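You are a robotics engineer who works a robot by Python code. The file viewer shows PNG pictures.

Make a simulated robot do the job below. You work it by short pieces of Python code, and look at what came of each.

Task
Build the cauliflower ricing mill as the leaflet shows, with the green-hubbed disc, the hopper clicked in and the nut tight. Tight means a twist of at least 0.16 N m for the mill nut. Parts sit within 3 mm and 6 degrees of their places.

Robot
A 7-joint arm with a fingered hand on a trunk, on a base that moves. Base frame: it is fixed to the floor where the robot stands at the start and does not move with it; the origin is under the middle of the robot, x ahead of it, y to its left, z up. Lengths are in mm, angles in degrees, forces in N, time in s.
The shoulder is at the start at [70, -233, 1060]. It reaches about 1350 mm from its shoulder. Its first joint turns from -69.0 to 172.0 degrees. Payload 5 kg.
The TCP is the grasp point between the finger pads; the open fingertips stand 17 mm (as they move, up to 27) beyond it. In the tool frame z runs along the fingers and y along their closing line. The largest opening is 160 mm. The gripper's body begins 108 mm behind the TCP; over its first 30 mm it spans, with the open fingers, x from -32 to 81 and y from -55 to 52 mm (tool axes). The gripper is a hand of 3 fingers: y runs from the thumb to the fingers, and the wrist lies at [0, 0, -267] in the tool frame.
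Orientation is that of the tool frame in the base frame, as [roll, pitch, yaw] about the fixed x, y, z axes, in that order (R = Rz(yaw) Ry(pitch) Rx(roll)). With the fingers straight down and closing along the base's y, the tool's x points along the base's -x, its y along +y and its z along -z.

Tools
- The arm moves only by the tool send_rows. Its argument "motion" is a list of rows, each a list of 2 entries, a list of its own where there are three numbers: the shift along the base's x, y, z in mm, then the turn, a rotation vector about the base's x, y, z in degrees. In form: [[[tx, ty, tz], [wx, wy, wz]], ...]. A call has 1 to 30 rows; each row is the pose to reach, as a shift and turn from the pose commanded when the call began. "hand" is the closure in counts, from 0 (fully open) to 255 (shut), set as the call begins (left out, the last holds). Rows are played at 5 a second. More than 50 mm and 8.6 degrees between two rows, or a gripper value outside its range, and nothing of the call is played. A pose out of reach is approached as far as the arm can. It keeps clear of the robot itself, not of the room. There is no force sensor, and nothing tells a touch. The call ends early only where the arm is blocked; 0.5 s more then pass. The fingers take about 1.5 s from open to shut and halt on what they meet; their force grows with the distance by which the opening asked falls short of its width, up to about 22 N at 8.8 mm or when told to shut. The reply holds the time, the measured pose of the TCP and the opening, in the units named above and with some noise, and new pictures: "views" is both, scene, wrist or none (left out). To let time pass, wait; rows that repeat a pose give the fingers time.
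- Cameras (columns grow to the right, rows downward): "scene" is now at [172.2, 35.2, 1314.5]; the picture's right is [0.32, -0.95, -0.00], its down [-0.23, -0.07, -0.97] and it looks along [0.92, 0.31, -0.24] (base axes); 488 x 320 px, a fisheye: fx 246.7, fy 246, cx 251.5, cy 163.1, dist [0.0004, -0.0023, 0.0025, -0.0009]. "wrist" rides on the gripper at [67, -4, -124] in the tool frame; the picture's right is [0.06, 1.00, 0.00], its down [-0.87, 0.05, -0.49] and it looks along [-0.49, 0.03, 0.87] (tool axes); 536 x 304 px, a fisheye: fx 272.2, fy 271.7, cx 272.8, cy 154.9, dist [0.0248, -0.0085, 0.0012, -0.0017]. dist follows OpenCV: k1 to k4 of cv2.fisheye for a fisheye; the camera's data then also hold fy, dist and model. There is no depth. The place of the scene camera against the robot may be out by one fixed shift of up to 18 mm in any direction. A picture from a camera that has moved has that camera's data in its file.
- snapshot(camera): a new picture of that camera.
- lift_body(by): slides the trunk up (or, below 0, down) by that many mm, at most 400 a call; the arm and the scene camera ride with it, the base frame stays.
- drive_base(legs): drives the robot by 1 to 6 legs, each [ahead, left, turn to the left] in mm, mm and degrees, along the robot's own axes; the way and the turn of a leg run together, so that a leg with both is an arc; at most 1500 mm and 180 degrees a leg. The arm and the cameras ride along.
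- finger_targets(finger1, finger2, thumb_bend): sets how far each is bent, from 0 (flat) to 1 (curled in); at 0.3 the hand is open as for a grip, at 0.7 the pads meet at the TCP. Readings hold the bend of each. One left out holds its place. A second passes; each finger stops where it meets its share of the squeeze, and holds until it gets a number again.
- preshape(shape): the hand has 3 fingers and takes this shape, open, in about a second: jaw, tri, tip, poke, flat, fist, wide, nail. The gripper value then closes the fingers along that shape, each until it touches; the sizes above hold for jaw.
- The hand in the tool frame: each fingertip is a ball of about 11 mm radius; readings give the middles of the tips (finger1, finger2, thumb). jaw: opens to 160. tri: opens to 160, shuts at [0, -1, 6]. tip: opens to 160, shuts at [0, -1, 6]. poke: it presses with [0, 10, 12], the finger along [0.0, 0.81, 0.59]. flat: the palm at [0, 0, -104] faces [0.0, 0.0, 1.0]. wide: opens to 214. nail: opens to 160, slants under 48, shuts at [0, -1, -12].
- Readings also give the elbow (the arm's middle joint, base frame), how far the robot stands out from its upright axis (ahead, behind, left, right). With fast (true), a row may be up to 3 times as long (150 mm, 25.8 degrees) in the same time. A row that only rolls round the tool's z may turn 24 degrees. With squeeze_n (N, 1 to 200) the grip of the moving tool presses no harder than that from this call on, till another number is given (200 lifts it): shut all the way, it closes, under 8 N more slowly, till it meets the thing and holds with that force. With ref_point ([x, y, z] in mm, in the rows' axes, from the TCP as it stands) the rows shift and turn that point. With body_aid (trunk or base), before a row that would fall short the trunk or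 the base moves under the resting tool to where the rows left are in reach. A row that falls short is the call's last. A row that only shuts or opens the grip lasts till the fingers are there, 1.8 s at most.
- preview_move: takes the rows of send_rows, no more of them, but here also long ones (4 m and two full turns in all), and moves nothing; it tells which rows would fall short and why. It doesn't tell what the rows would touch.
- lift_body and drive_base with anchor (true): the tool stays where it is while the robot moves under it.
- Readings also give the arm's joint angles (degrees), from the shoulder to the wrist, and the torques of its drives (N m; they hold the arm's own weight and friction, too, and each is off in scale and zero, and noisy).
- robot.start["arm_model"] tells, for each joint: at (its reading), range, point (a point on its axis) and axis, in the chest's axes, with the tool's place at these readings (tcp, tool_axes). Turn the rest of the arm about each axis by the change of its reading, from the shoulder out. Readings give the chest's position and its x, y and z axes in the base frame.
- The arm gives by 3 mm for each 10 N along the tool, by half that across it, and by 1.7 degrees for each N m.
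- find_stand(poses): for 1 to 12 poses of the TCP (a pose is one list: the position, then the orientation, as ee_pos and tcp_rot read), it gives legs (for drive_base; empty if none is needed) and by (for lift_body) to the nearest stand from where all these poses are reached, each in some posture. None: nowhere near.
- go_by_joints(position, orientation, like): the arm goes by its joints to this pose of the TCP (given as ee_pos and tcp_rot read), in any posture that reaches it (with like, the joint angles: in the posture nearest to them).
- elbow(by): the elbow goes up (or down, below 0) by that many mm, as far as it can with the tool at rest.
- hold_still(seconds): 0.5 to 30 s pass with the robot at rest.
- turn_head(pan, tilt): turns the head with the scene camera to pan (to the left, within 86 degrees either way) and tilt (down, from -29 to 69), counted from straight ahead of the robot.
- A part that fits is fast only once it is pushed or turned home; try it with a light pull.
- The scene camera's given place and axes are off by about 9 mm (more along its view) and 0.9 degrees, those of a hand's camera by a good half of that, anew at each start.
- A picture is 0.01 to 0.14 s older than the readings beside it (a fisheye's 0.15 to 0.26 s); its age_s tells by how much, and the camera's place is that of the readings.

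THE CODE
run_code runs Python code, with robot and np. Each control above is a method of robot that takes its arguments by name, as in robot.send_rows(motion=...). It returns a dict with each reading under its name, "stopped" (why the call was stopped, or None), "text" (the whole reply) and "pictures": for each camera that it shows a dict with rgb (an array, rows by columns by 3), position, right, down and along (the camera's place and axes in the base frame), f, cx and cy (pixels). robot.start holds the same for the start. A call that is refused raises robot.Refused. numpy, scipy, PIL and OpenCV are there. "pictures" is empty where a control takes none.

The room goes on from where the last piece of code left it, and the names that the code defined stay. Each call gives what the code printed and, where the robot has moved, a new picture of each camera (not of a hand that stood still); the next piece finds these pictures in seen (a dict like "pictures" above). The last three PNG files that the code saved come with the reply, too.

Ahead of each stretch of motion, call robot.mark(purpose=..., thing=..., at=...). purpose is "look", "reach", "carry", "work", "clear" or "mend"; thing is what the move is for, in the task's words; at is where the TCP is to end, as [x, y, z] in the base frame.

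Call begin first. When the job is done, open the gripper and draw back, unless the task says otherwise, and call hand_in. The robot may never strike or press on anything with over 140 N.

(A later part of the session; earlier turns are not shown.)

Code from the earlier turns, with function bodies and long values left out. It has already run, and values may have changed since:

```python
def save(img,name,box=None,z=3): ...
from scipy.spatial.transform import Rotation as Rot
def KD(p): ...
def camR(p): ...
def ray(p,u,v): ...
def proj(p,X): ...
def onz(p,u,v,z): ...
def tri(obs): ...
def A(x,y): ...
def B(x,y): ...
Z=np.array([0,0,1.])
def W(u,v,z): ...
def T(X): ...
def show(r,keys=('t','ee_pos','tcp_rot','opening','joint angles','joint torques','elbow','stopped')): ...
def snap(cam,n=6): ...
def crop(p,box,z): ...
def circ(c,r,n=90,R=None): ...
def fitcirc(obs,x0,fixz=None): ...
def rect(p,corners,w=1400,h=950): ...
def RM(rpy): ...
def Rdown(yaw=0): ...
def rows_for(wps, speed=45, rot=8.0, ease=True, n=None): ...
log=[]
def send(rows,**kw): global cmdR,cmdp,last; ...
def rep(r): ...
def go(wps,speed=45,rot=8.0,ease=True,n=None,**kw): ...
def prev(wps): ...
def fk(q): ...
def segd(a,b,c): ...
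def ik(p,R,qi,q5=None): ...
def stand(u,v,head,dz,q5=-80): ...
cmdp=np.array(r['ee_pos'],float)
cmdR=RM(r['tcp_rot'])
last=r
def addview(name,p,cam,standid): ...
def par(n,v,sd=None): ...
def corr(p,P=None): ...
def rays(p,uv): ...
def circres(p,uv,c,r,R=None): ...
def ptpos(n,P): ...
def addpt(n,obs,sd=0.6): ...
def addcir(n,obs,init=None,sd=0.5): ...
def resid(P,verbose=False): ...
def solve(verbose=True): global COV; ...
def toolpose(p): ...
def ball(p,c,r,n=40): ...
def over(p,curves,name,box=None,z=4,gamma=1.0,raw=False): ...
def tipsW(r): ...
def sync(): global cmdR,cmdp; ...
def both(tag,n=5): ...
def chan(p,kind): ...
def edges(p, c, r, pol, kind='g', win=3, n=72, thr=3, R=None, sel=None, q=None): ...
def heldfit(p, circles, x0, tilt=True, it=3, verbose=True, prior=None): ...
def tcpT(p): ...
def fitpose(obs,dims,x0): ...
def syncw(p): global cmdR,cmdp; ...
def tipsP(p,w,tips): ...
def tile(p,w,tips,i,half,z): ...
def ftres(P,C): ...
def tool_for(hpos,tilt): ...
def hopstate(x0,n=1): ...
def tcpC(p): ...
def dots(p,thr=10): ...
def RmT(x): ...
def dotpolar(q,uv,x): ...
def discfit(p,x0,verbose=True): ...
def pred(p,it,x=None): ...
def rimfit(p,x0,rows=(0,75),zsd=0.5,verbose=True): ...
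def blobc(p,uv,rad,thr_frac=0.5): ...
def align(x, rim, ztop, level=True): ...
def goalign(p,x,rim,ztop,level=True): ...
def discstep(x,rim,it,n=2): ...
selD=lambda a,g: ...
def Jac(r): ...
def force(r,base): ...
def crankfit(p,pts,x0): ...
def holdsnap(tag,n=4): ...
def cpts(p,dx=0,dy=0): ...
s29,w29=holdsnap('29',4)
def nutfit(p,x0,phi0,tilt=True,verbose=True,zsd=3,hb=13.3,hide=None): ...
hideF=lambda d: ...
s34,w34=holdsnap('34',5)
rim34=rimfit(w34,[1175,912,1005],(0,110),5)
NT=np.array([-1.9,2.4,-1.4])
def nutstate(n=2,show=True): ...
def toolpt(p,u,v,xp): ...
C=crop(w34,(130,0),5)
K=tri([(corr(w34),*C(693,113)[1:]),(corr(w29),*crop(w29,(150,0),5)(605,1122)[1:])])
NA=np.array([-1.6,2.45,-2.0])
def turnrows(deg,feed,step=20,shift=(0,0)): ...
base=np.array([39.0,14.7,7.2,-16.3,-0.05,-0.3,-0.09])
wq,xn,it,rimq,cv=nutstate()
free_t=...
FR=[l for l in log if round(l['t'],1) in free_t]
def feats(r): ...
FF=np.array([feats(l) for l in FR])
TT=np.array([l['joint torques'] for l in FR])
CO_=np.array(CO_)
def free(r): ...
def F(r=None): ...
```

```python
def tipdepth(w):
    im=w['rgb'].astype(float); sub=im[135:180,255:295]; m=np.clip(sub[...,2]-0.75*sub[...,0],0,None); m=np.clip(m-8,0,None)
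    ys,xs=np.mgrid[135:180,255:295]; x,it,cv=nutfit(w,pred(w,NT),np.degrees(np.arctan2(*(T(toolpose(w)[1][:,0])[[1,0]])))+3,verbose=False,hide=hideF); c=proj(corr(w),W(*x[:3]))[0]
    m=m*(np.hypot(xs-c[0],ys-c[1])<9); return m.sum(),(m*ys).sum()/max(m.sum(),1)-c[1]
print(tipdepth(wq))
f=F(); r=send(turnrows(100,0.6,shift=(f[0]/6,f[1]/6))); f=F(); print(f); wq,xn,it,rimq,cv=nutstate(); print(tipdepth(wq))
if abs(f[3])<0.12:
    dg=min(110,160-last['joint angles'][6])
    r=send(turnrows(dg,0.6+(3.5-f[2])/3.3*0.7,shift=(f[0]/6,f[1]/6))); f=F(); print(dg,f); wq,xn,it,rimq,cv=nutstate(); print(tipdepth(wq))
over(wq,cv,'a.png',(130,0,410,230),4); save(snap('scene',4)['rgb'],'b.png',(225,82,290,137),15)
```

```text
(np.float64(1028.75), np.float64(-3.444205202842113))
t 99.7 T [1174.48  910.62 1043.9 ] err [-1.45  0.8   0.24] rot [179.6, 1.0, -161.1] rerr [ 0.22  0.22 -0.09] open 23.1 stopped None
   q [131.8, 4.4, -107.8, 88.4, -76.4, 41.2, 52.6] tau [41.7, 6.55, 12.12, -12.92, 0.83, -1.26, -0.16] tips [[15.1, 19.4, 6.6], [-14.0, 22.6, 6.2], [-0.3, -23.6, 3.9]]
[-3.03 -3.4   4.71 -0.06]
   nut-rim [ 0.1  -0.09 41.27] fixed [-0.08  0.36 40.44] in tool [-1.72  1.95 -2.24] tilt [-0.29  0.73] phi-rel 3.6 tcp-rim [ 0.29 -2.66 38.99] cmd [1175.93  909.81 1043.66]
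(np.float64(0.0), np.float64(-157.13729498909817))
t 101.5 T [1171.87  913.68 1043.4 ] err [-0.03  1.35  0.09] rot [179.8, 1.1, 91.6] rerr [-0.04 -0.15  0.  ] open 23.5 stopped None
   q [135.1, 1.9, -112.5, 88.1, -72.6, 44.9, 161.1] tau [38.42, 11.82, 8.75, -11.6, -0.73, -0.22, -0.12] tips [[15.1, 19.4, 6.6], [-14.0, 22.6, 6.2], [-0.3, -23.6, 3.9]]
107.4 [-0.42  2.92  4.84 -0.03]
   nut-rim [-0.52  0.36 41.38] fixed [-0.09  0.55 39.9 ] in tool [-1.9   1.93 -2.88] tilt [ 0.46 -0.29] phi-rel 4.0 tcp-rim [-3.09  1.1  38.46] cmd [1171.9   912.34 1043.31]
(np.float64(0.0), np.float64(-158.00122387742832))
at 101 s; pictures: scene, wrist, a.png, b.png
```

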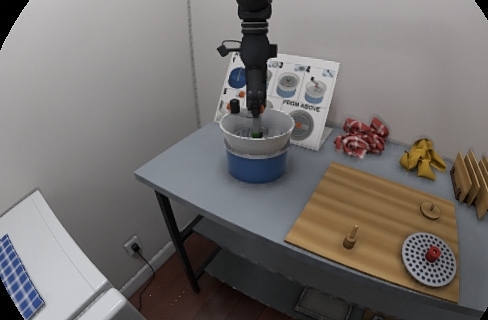

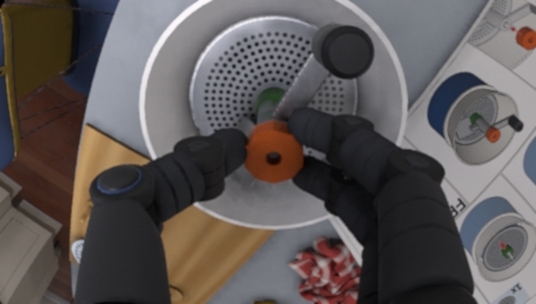

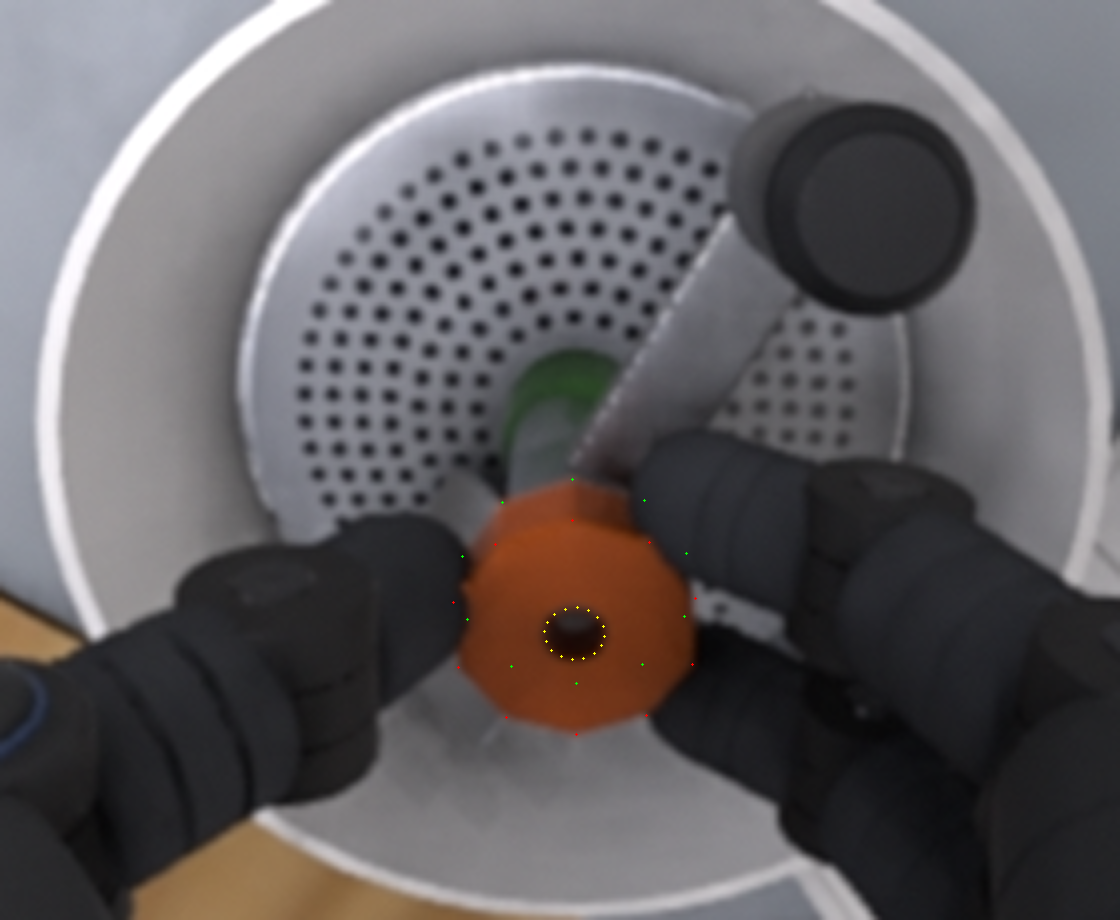

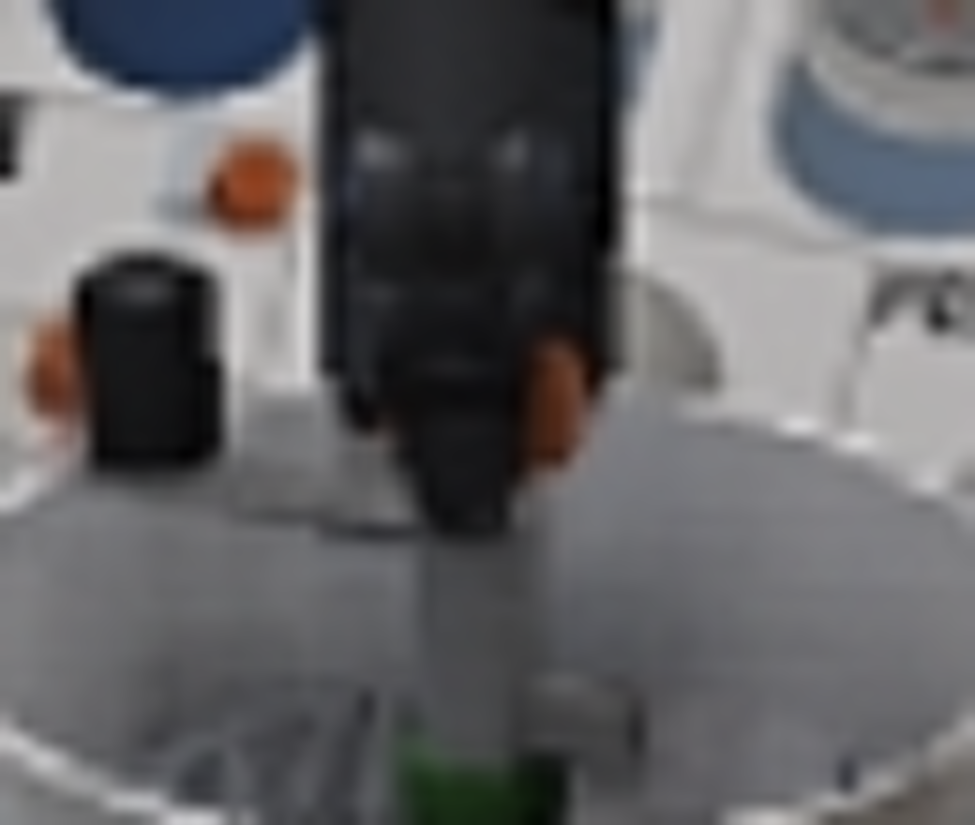

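```python
def rollback(deg=324,rise=2.4,arch=5,shift=(0,0)):
    n=int(np.ceil(deg/23.5)); c=cmdR.apply(NA); rows=[[[0,0,1.5],[0,0,0]],[[0,0,1.5+arch*0.5],[0,0,0]]]
    for i in range(1,n+1):
        t=i/n; Rz=Rot.from_rotvec([0,0,deg*t],degrees=True); h=rise+arch*min(1,(1-t)*n/2.5)
        d=c-Rz.apply(c)+Z*h+W(shift[0],shift[1],0)*t; rows.append([list(map(float,d)),[0,0,float(deg*t)]])
    return rows
rows=rollback(shift=(0.1,0.35))
print(robot.preview_move(motion=rows)['text'][:200])
r=send(rows,hand=207)
wq,xn,it,rimq,cv=nutstate(); print(F())
over(wq,cv,'a.png',(130,0,410,230),4); save(snap('scene',4)['rgb'],'b.png',(225,82,290,137),15)
```

```text
every row is in reach
fingertips at the last pose, as now bent (base frame): [[1479.0, 312.0, 1037.0], [1465.0, 285.0, 1038.0], [1436.0, 323.0, 1040.0]]
Traceback (most recent call last):
  File "code79", line 10, in <module>
    r=send(rows,hand=207)
  File "code10", line 27, in send
    r=robot.send_rows(motion=rows,**kw)
Refused: row 3 steps farther than a row can; nothing moved
at 101 s; pictures: scene, wrist
```

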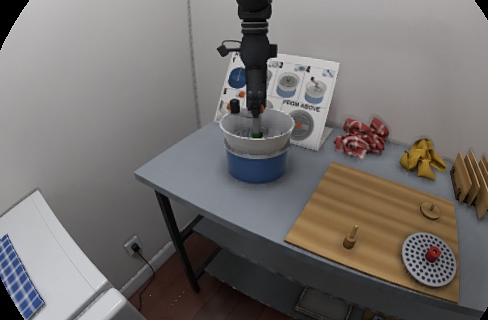

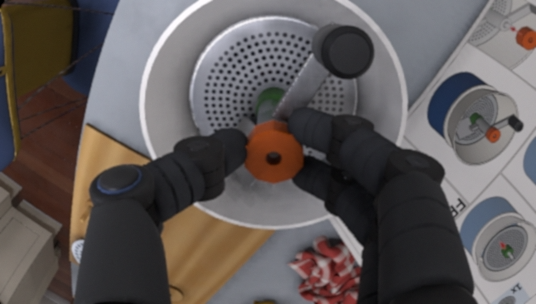

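```python
def rollback(deg=324,rise=2.4,arch=3,shift=(0,0)):
    n=int(np.ceil(deg/20.3)); c=cmdR.apply(NA); rows=[[[0,0,1.5],[0,0,0]],[[0,0,rise+arch],[0,0,0]]]
    for i in range(1,n+1):
        t=i/n; Rz=Rot.from_rotvec([0,0,deg*t],degrees=True)
        d=c-Rz.apply(c)+Z*(rise+arch)+W(shift[0],shift[1],0)*t; rows.append([list(map(float,d)),[0,0,float(deg*t)]])
    rows.append([list(map(float,d-Z*arch)),rows[-1][1]])
    return rows
rows=rollback(shift=(0.1,0.35))
r=send(rows,hand=207)
wq,xn,it,rimq,cv=nutstate(); print(F())
over(wq,cv,'a.png',(130,0,410,230),4); save(snap('scene',4)['rgb'],'b.png',(225,82,290,137),15)
```

```text
t 105.7 T [1171.63  916.68 1043.9 ] err [-1.07  2.34 -1.81] rot [179.8, 0.8, 55.6] rerr [ 0.18 -0.14  0.  ] open 40.3 stopped None
   q [154.7, -10.6, -145.5, 93.6, -13.4, 59.5, -132.8] tau [35.88, 16.87, 1.09, -17.52, 0.3, -0.23, 0.03] tips [[15.5, 31.2, 6.0], [-14.7, 30.2, 6.6], [0.6, -31.8, 4.9]]
   nut-rim [-0.08  0.44 41.61] fixed [ 0.55 -0.33 39.6 ] in tool [-1.26  1.66 -3.42] tilt [ 0.13 -0.6 ] phi-rel 3.7 tcp-rim [-1.55  1.88 38.17] cmd [1172.7   914.34 1045.71]
[ 0.75 -0.66  1.36  0.11]
at 106 s; pictures: scene, wrist, a.png, b.png
```

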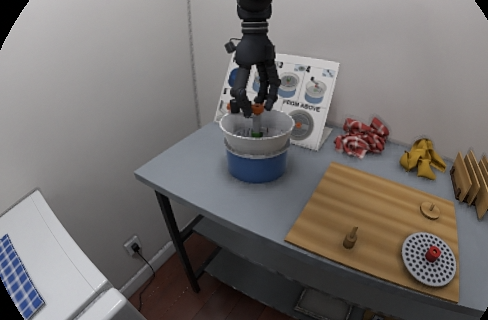

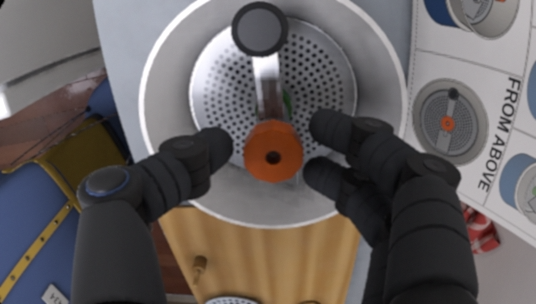

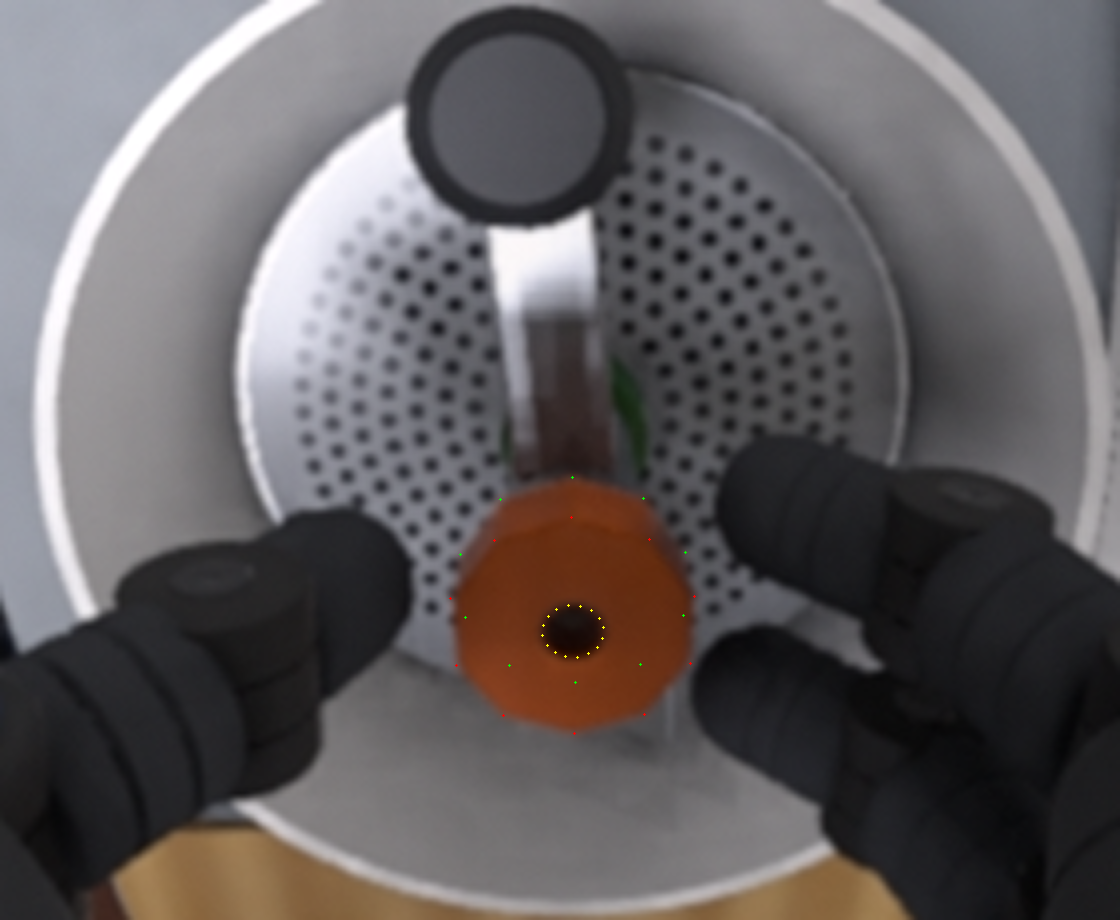

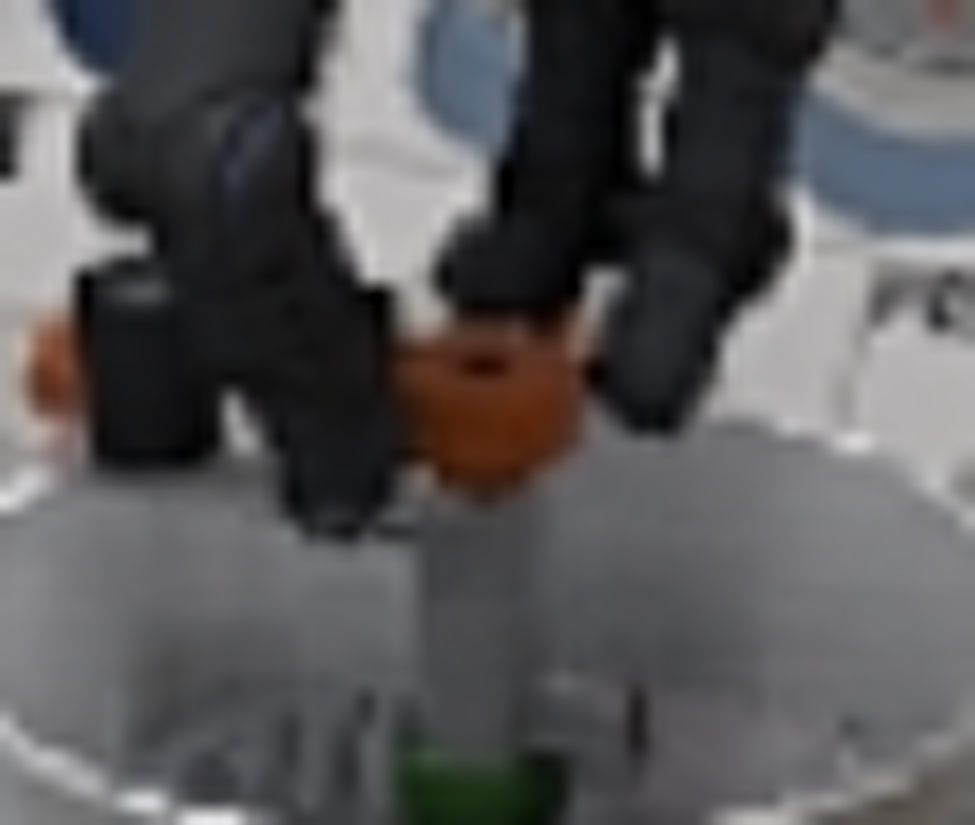

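```python
def stroke(parts,pre=0.6,pitch=2.0,lim=0.14):
    global wq,xn,it,rimq,cv
    f=F(); tot=0
    for k,dg in enumerate(parts):
        dg=min(dg,160-last['joint angles'][6])
        if dg<8: break
        feed=pitch*dg/360+np.clip((2.5-f[2])/3.3*0.6,-0.8,0.8)
        r=send(turnrows(dg,feed,shift=(np.clip(f[0]/9,-.6,.6),np.clip(f[1]/9,-.6,.6)))); f=F(); tot+=dg
        print('  turned',tot,'F',f); wq,xn,it,rimq,cv=nutstate()
        if abs(f[3])>lim: break
    return tot
r=send([[[0,0,0],[0,0,0]]],hand=255); print(F())
tot=stroke([120,100,100])
over(wq,cv,'a.png',(130,0,410,230),4); save(snap('scene',4)['rgb'],'b.png',(225,82,290,137),15)
```

```text
t 106.8 T [1171.99  916.63 1043.9 ] err [-0.72  2.29 -1.81] rot [179.8, 0.8, 55.5] rerr [ 0.18 -0.14 -0.1 ] open 25.1 stopped None
   q [154.7, -10.6, -145.4, 93.5, -13.5, 59.6, -132.7] tau [35.46, 17.89, 1.84, -17.34, -0.03, -0.34, -0.05] tips [[15.1, 21.2, 5.7], [-15.2, 23.7, 6.1], [-0.1, -23.5, 4.7]]
[-0.17  0.02  1.58  0.04]
t 108.5 T [1176.08  914.63 1042.9 ] err [-1.54  1.24 -1.98] rot [-179.9, 1.1, -64.7] rerr [ 0.21 -0.04 -0.3 ] open 23.0 stopped None
   q [137.3, 2.1, -116.7, 88.8, -65.4, 48.0, -40.3] tau [44.33, 9.66, 13.46, -15.38, 0.7, 0.09, -0.04] tips [[14.7, 19.9, 6.0], [-15.2, 23.7, 6.1], [0.1, -22.2, 3.7]]
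  turned 120 F [ 1.89 -2.32 -2.79  0.06]
   nut-rim [ 0.45 -0.18 41.12] fixed [ 0.06  0.04 39.18] in tool [-1.5   2.33 -3.36] tilt [-0.19  0.94] phi-rel 7.6 tcp-rim [ 3.02  0.76 37.75] cmd [1177.62  913.38 1044.88]
t 110.0 T [1173.76  910.27 1042.3 ] err [-1.78  0.96 -1.22] rot [179.7, 1.1, -164.7] rerr [ 0.23  0.06 -0.3 ] open 23.1 stopped None
   q [130.9, 4.7, -106.5, 88.5, -77.8, 40.1, 56.0] tau [42.45, 7.68, 12.4, -13.47, 0.61, -1.37, -0.07] tips [[14.7, 19.9, 6.0], [-15.2, 23.7, 6.1], [0.1, -22.2, 3.7]]
  turned 220 F [-3.59 -2.78  2.96  0.03]
   nut-rim [-0.1  -0.17 40.41] fixed [-0.04  0.04 38.53] in tool [-1.75  2.29 -3.29] tilt [-0.07  0.66] phi-rel 4.9 tcp-rim [ 0.15 -3.   37.09] cmd [1175.54  909.31 1043.52]
t 111.4 T [1170.8   914.72 1042.2 ] err [-0.98  2.8  -0.85] rot [-180.0, 1.1, 95.4] rerr [-0.13  0.02 -0.2 ] open 23.1 stopped None
   q [133.2, 2.5, -109.9, 87.7, -75.9, 43.1, 156.1] tau [42.26, 10.98, 10.31, -11.74, -0.97, -0.24, -0.09] tips [[14.7, 19.9, 6.0], [-15.2, 23.7, 6.1], [0.1, -22.2, 3.7]]
  turned 320 F [-0.25  3.28  2.03  0.  ]
   nut-rim [-0.21  0.43 40.25] fixed [-0.08  0.36 38.27] in tool [-1.81  2.32 -3.38] tilt [ 0.29 -0.43] phi-rel 7.5 tcp-rim [-3.11  0.71 36.84] cmd [1171.78  911.92 1043.05]
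at 111 s; pictures: scene, wrist, a.png, b.png
```

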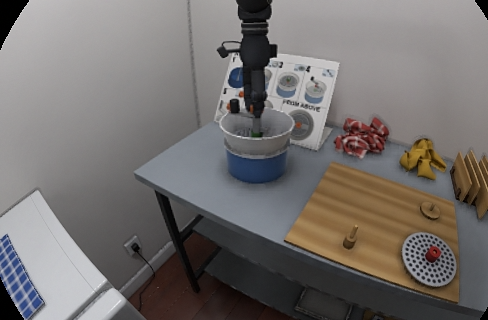

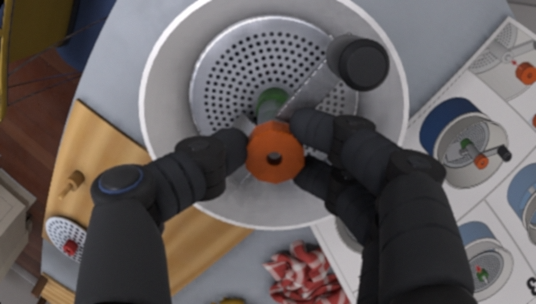

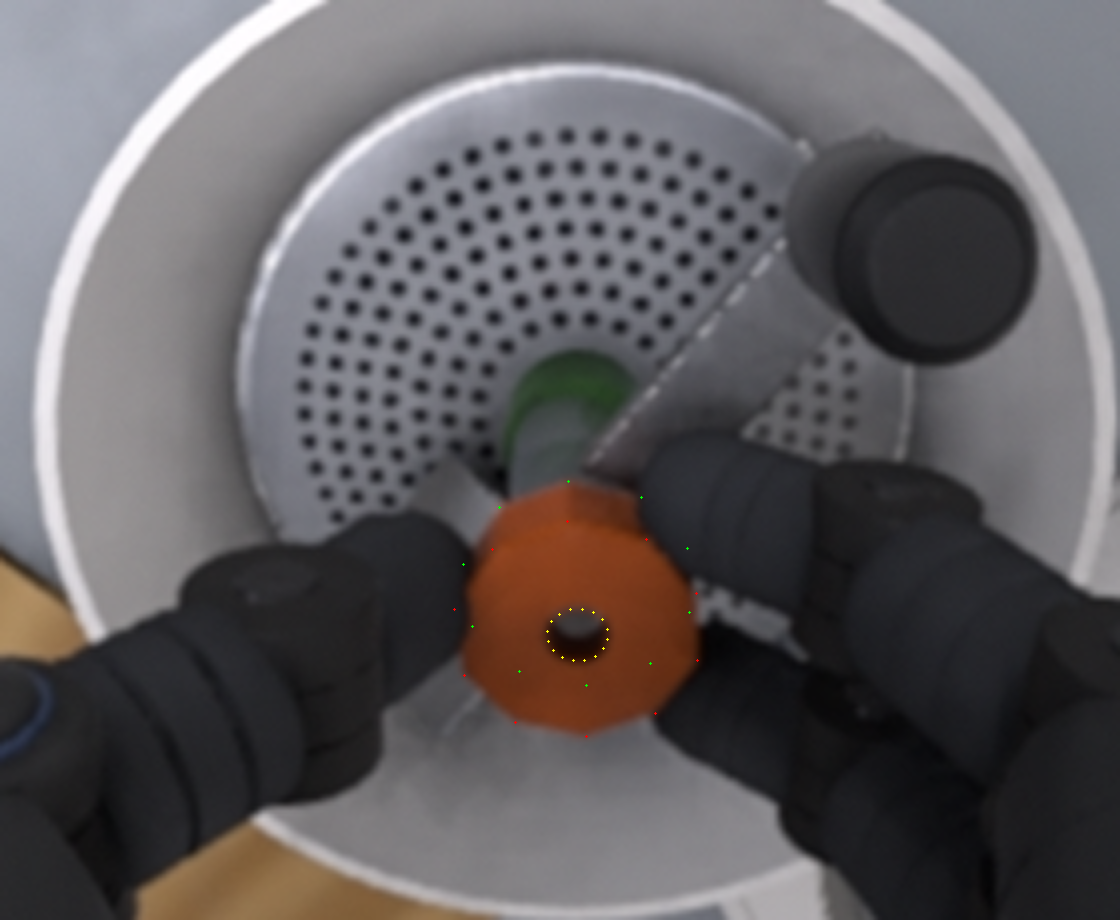

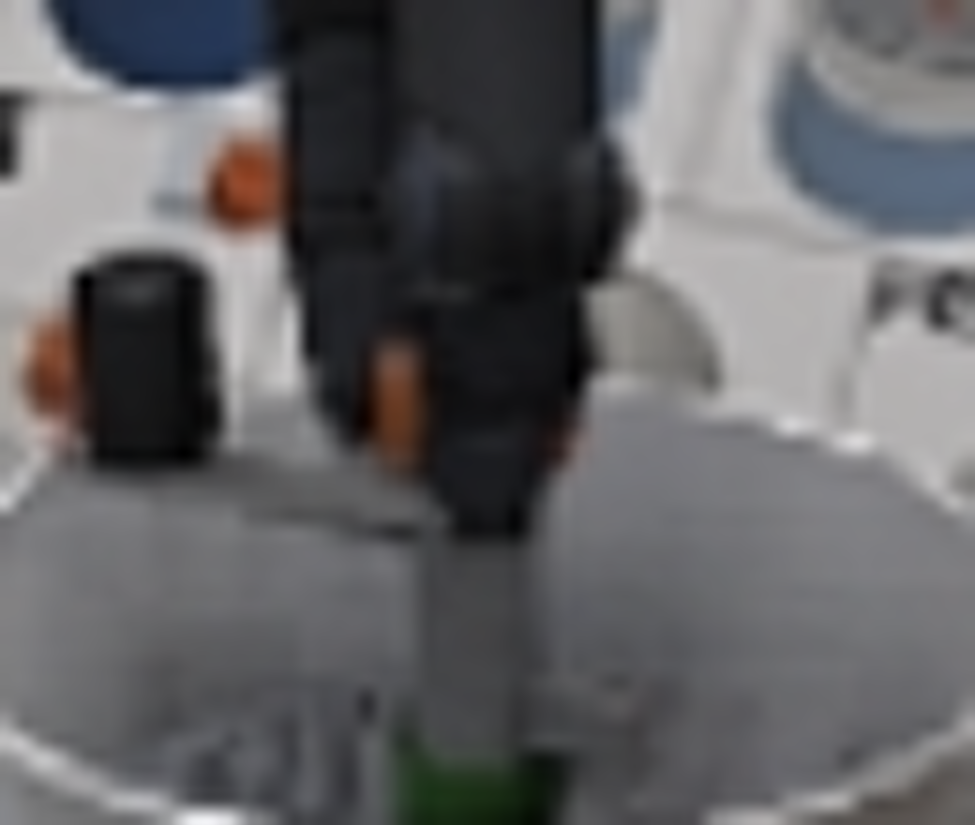

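```python
def regrip(deg,rise,shift=(0,0)):
    global wq,xn,it,rimq,cv
    r=send(rollback(deg,rise=rise,arch=3.5,shift=shift),hand=209)
    wq,xn,it,rimq,cv=nutstate()
    r=send([[[0,0,0],[0,0,0]]],hand=255); print('  F',F())
regrip(326,2.0,shift=(0,0.3))
tot=stroke([120,105,100],pitch=1.5)
over(wq,cv,'a.png',(130,0,410,230),4); save(snap('scene',4)['rgb'],'b.png',(225,82,290,137),15)
```

```text
t 115.8 T [1171.38  914.45 1043.  ] err [-0.92  0.61 -2.05] rot [180.0, 0.9, 61.6] rerr [ 0.1   0.08 -0.  ] open 38.0 stopped None
   q [154.7, -10.6, -145.5, 93.6, -13.4, 59.6, -138.9] tau [36.05, 17.89, 1.97, -17.15, -0.14, -0.23, -0.08] tips [[15.0, 29.9, 6.4], [-15.0, 30.3, 7.0], [0.4, -31.1, 5.4]]
   nut-rim [-0.1   0.24 40.2 ] fixed [ 0.69 -0.86 40.06] in tool [-0.84  1.57 -1.56] tilt [ 0.24 -0.25] phi-rel 3.5 tcp-rim [-1.64  1.11 38.63] cmd [1172.31  913.83 1045.05]
t 116.9 T [1171.12  914.54 1043.  ] err [-1.19  0.71 -2.05] rot [180.0, 0.9, 61.5] rerr [ 0.1   0.08 -0.1 ] open 24.1 stopped None
   q [154.7, -10.7, -145.5, 93.6, -13.4, 59.6, -138.7] tau [35.3, 18.22, 2.27, -17.4, -0.07, -0.25, -0.12] tips [[15.1, 20.8, 6.0], [-15.2, 23.0, 5.9], [-0.4, -24.7, 5.4]]
  F [-0.03  0.34  1.13 -0.03]
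t 118.5 T [1177.07  915.11 1041.9 ] err [-0.25  1.67 -2.4 ] rot [179.9, 1.2, -58.8] rerr [ 0.1   0.18 -0.4 ] open 23.8 stopped None
   q [137.2, 2.0, -116.9, 88.6, -65.6, 48.5, -46.4] tau [43.74, 12.04, 9.13, -15.12, -1.0, -0.73, -0.11] tips [[15.3, 20.0, 5.7], [-14.6, 21.8, 6.2], [0.1, -23.5, 4.6]]
  turned 120 F [-2.33  3.2  -1.14 -0.01]
   nut-rim [ 0.7  -0.18 39.85] fixed [-0.92 -0.   38.73] in tool [-0.47  1.68 -2.55] tilt [1.17 2.04] phi-rel 9.6 tcp-rim [ 1.94  1.02 37.29] cmd [1177.32  913.43 1044.3 ]
t 120.1 T [1174.9   912.49 1041.7 ] err [-0.03  2.79 -1.5 ] rot [179.7, 1.2, -163.7] rerr [ 0.29 -0.01 -0.3 ] open 24.0 stopped None
   q [135.4, 3.6, -113.0, 89.9, -69.5, 44.2, 58.2] tau [41.28, 9.82, 10.43, -11.84, -0.81, -0.02, 0.0] tips [[14.5, 21.7, 6.7], [-14.6, 21.8, 6.2], [0.1, -23.5, 4.6]]
  turned 225 F [0.63 2.86 3.06 0.09]
   nut-rim [-0.03 -0.23 39.06] fixed [ 0.45  0.62 37.93] in tool [-1.    2.1  -2.55] tilt [0.17 0.71] phi-rel 9.5 tcp-rim [ 0.69 -2.41 36.48] cmd [1174.93  909.7  1043.2 ]
t 121.5 T [1171.07  914.18 1041.1 ] err [-0.52  1.3  -1.79] rot [179.8, 0.9, 96.2] rerr [ 0.14 -0.04 -0.4 ] open 24.7 stopped None
   q [133.4, 2.6, -110.1, 87.9, -75.4, 43.1, 155.5] tau [43.44, 7.48, 13.35, -12.58, 0.59, -0.05, -0.26] tips [[14.5, 21.7, 6.7], [-14.6, 21.8, 6.2], [0.1, -23.5, 4.6]]
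  turned 325 F [ 1.29 -1.87  0.92 -0.16]
   nut-rim [-0.1   0.02 38.82] fixed [ 0.86 -0.71 37.51] in tool [-0.79  1.97 -2.73] tilt [0.45 0.5 ] phi-rel 10.0 tcp-rim [-2.17 -0.4  36.08] cmd [1171.59  912.88 1042.89]
at 122 s; pictures: scene, wrist, a.png, b.png
```

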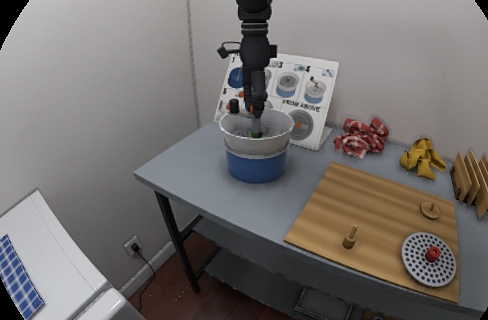

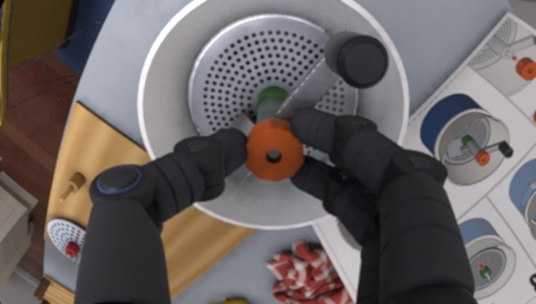

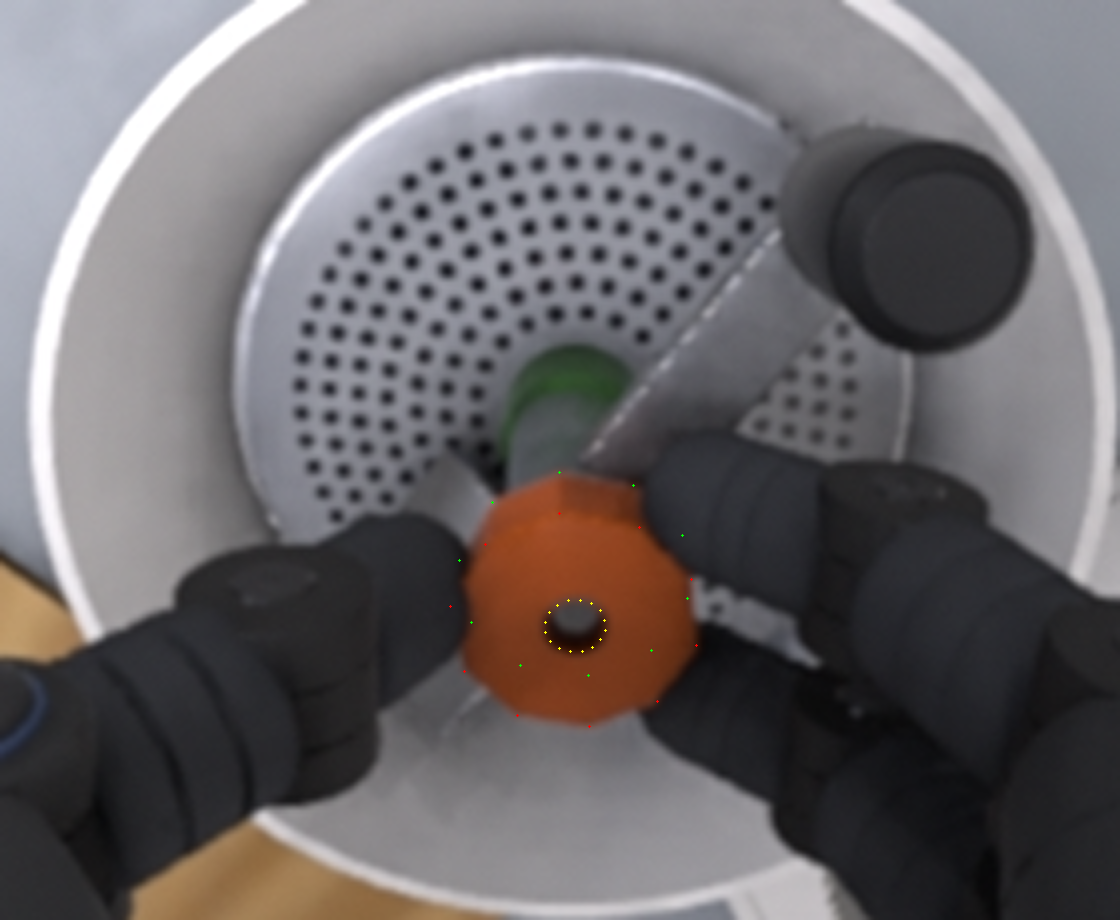

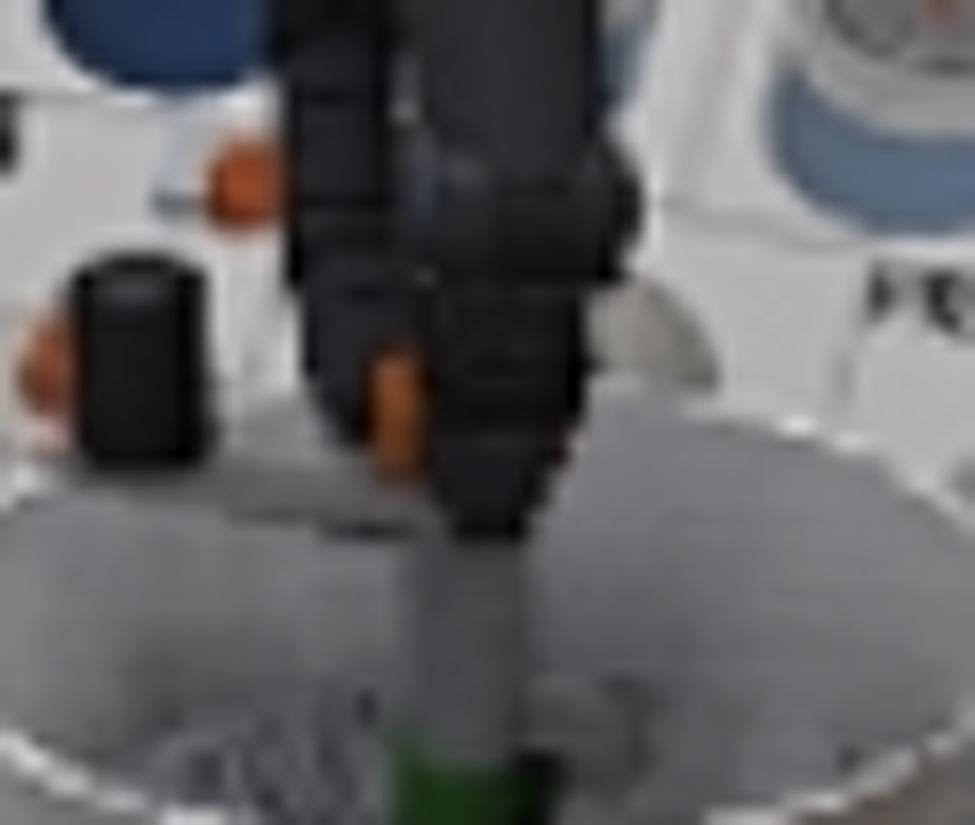

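```python
def hold(s=0.5):
    global last
    last=robot.hold_still(seconds=s); log.append(last); return last
for i in range(2):
    hold(); print(last['t'],last['joint torques'],last['joint angles'][6],F())
```

```text
122.0 [43.49, 9.23, 13.04, -13.18, 0.56, -0.15, -0.15] 155.4 [ 0.75 -1.75 -0.17 -0.06]
122.6 [43.1, 8.91, 13.23, -12.89, 0.51, -0.13, -0.14] 155.3 [ 0.87 -1.67  0.38 -0.05]
at 123 s; pictures: scene, wrist
```

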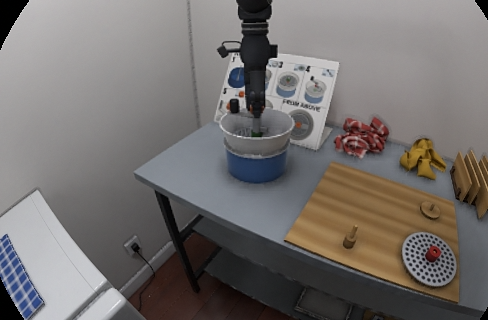

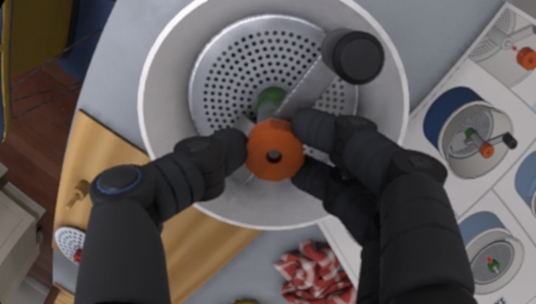

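```python
def stroke(parts,pitch=1.5,lim=0.12):
    global wq,xn,it,rimq,cv
    f=F(); tot=0
    for k,dg in enumerate(parts):
        dg=min(dg,162-last['joint angles'][6])
        if dg<8: break
        feed=pitch*dg/360+np.clip((2.0-f[2])/3.3*0.6,-0.8,0.8)
        rows=turnrows(dg,feed,shift=(np.clip(f[0]/10,-.5,.5),np.clip(f[1]/10,-.5,.5)))
        r=send(rows); f=F(); tot+=dg
        print('  turned',tot,'F',f); wq,xn,it,rimq,cv=nutstate()
        if f[3]>lim: break
    return tot
NA=np.array([-1.2,2.1,-2.5])
regrip(328,1.2,shift=(0.1,-0.2))
tot=stroke([120,105,103])
over(wq,cv,'a.png',(130,0,410,230),4); save(snap('scene',4)['rgb'],'b.png',(225,82,290,137),15)
```

```text
t 127.0 T [1170.89  914.77 1042.3 ] err [-1.08  0.8  -1.79] rot [-179.9, 1.1, 64.7] rerr [-0.11  0.19  0.1 ] open 38.8 stopped None
   q [154.7, -10.7, -145.6, 93.7, -13.2, 59.6, -141.8] tau [35.7, 17.64, 2.0, -17.01, -0.15, -0.18, -0.07] tips [[15.0, 28.1, 5.7], [-15.9, 30.4, 7.0], [-0.2, -31.1, 4.9]]
   nut-rim [-0.13  0.1  39.04] fixed [-0.39 -1.   38.47] in tool [-0.81  2.68 -1.98] tilt [ 0.35 -0.75] phi-rel 5.2 tcp-rim [-2.83  0.84 37.05] cmd [1171.97  913.97 1044.09]
t 128.1 T [1170.94  914.68 1042.2 ] err [-1.03  0.71 -1.89] rot [-179.9, 0.9, 64.6] rerr [ 0.09  0.19 -0.  ] open 24.7 stopped None
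   q [154.7, -10.7, -145.6, 93.7, -13.2, 59.6, -141.7] tau [35.52, 18.0, 1.83, -17.36, -0.14, -0.34, -0.12] tips [[15.1, 21.7, 5.7], [-15.1, 23.8, 6.0], [-0.3, -23.7, 4.6]]
  F [-0.51  0.42  1.44 -0.03]
t 129.7 T [1177.84  915.82 1040.5 ] err [ 1.77  1.68 -2.99] rot [-179.7, 1.2, -55.7] rerr [ 0.44 -0.01 -0.31] open 24.6 stopped None
   q [137.2, 2.1, -116.7, 89.0, -65.2, 48.0, -48.9] tau [43.59, 10.85, 10.86, -14.03, -0.62, 0.18, -0.11] tips [[14.7, 20.7, 6.3], [-15.1, 23.3, 5.5], [-0.2, -22.5, 4.6]]
  turned 120 F [ 1.23  2.6  -1.43 -0.01]
   nut-rim [ 0.87 -0.28 38.85] fixed [-0.92  0.92 37.49] in tool [ 0.21  2.55 -2.8 ] tilt [1.95 2.86] phi-rel 9.7 tcp-rim [ 1.9   2.08 36.07] cmd [1176.06  914.14 1043.49]
t 131.4 T [1175.43  912.31 1040.6 ] err [ 0.59  1.46 -1.83] rot [180.0, 1.1, -161.0] rerr [ 0.01 -0.14 -0.6 ] open 24.0 stopped None
   q [135.3, 3.4, -113.0, 89.9, -69.5, 44.0, 55.5] tau [41.33, 6.69, 12.96, -12.22, 0.3, 0.58, -0.14] tips [[14.7, 20.7, 6.3], [-15.0, 21.2, 6.2], [-0.2, -22.5, 4.6]]
  turned 225 F [ 3.46 -0.57  2.18 -0.04]
   nut-rim [ 0.15 -0.15 37.88] fixed [ 0.83  0.93 37.14] in tool [-0.67  2.11 -2.17] tilt [-0.31  0.41] phi-rel 10.2 tcp-rim [ 1.21 -2.09 35.7 ] cmd [1174.84  910.85 1042.43]
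t 133.6 T [1171.01  913.38 1040.2 ] err [-1.09  0.45 -1.83] rot [-180.0, 1.0, 96.5] rerr [-0.05  0.07 -0.1 ] open 24.6 stopped None
   q [135.9, 1.9, -114.0, 88.9, -70.3, 45.6, 157.3] tau [40.43, 8.52, 12.38, -12.43, 0.47, 0.09, -0.07] tips [[14.7, 20.7, 6.3], [-15.0, 21.2, 6.2], [-0.2, -22.5, 4.6]]
  turned 328 F [ 1.78 -1.65  3.02  0.02]
   nut-rim [-0.27  0.24 37.82] fixed [ 0.57 -1.05 36.67] in tool [-0.38  2.38 -2.57] tilt [-0.2  -0.01] phi-rel 10.4 tcp-rim [-2.47 -0.75 35.25] cmd [1172.11  912.93 1042.03]
at 134 s; pictures: scene, wrist, a.png, b.png
```

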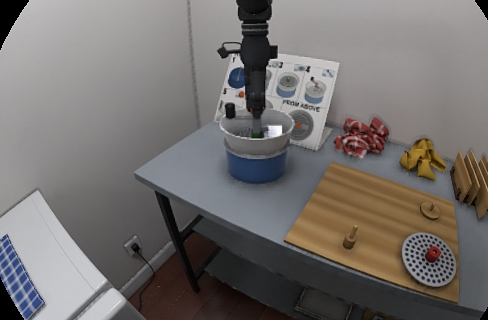

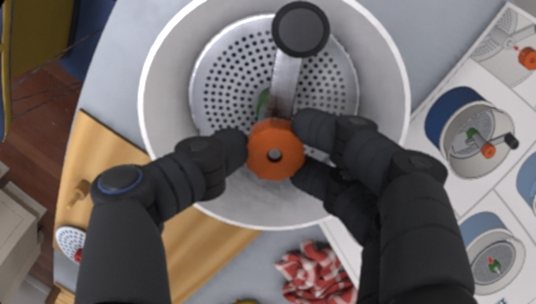

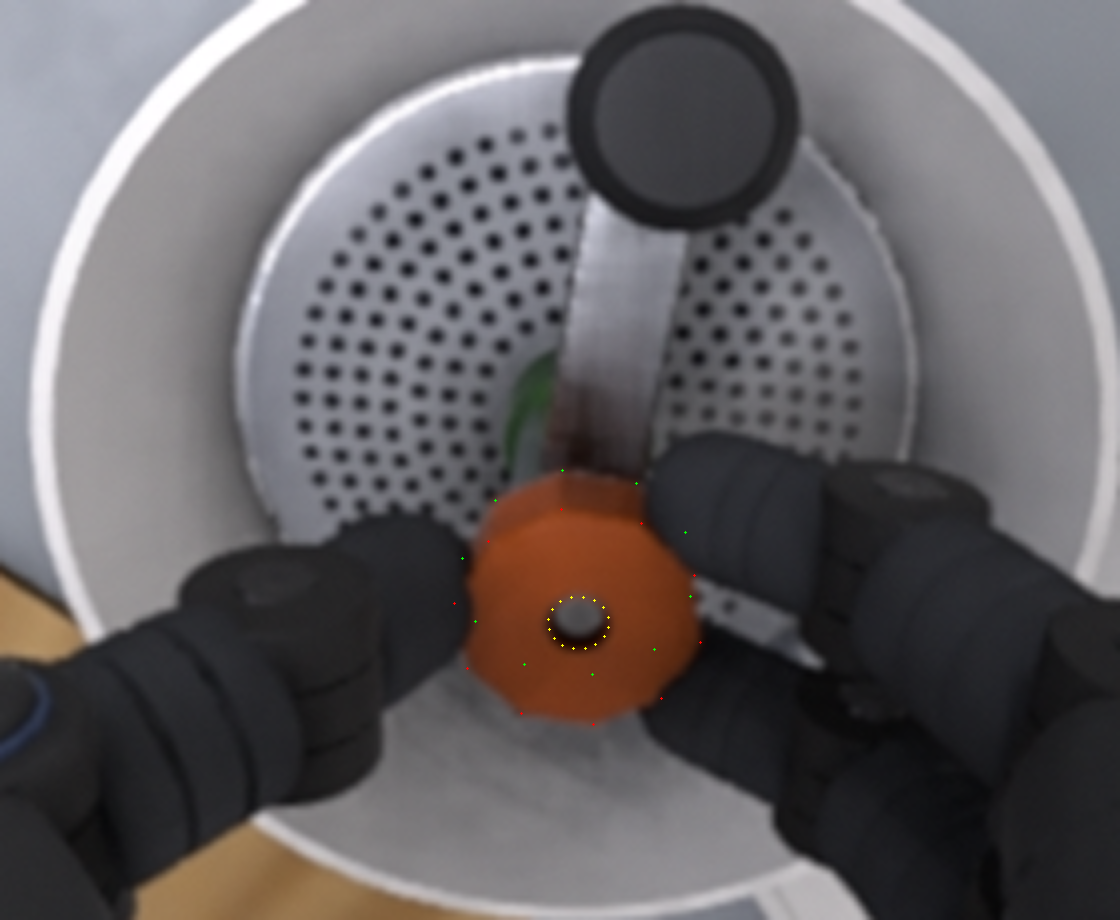

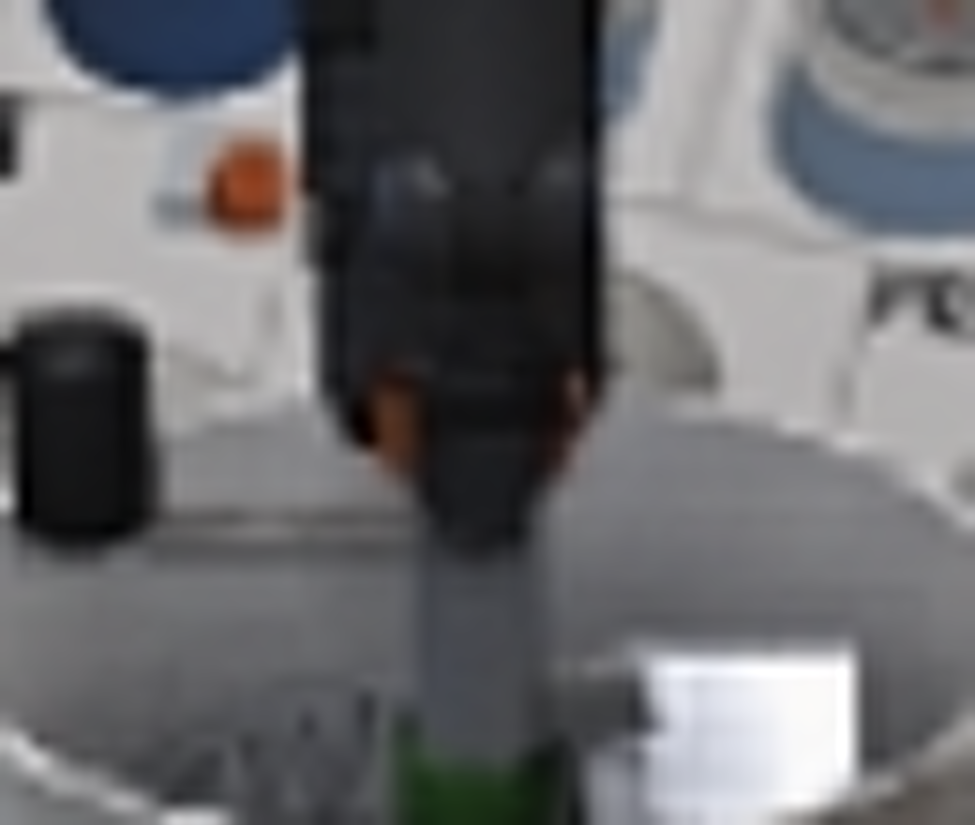

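```python
import inspect
print(T(cmdp), last.keys())
s=robot.snapshot(camera='scene'); w=robot.snapshot(camera='wrist')
print(s['text'][:1500])
from PIL import Image
Image.fromarray(s['pictures']['scene']['rgb']).resize((976,640),Image.LANCZOS).save('s.png')
Image.fromarray(w['pictures']['wrist']['rgb']).resize((1072,608),Image.LANCZOS).save('w.png')
```

```text
[1172.11  912.93 1042.03] dict_keys(['stopped', 'text', 't', 'ee_pos', 'tcp_rot', 'opening', 'shape', 'bend', 'fingertips', 'joint angles', 'joint torques', 'elbow', "joints allow a turn about the tool's z of", 'trunk travel left (down, up)', 'robot x, y, heading', 'stands out', 'chest position', 'chest axes', 'head pan, tilt', 'pictures'])
taken
at 134 s; pictures: s.png, w.png
```

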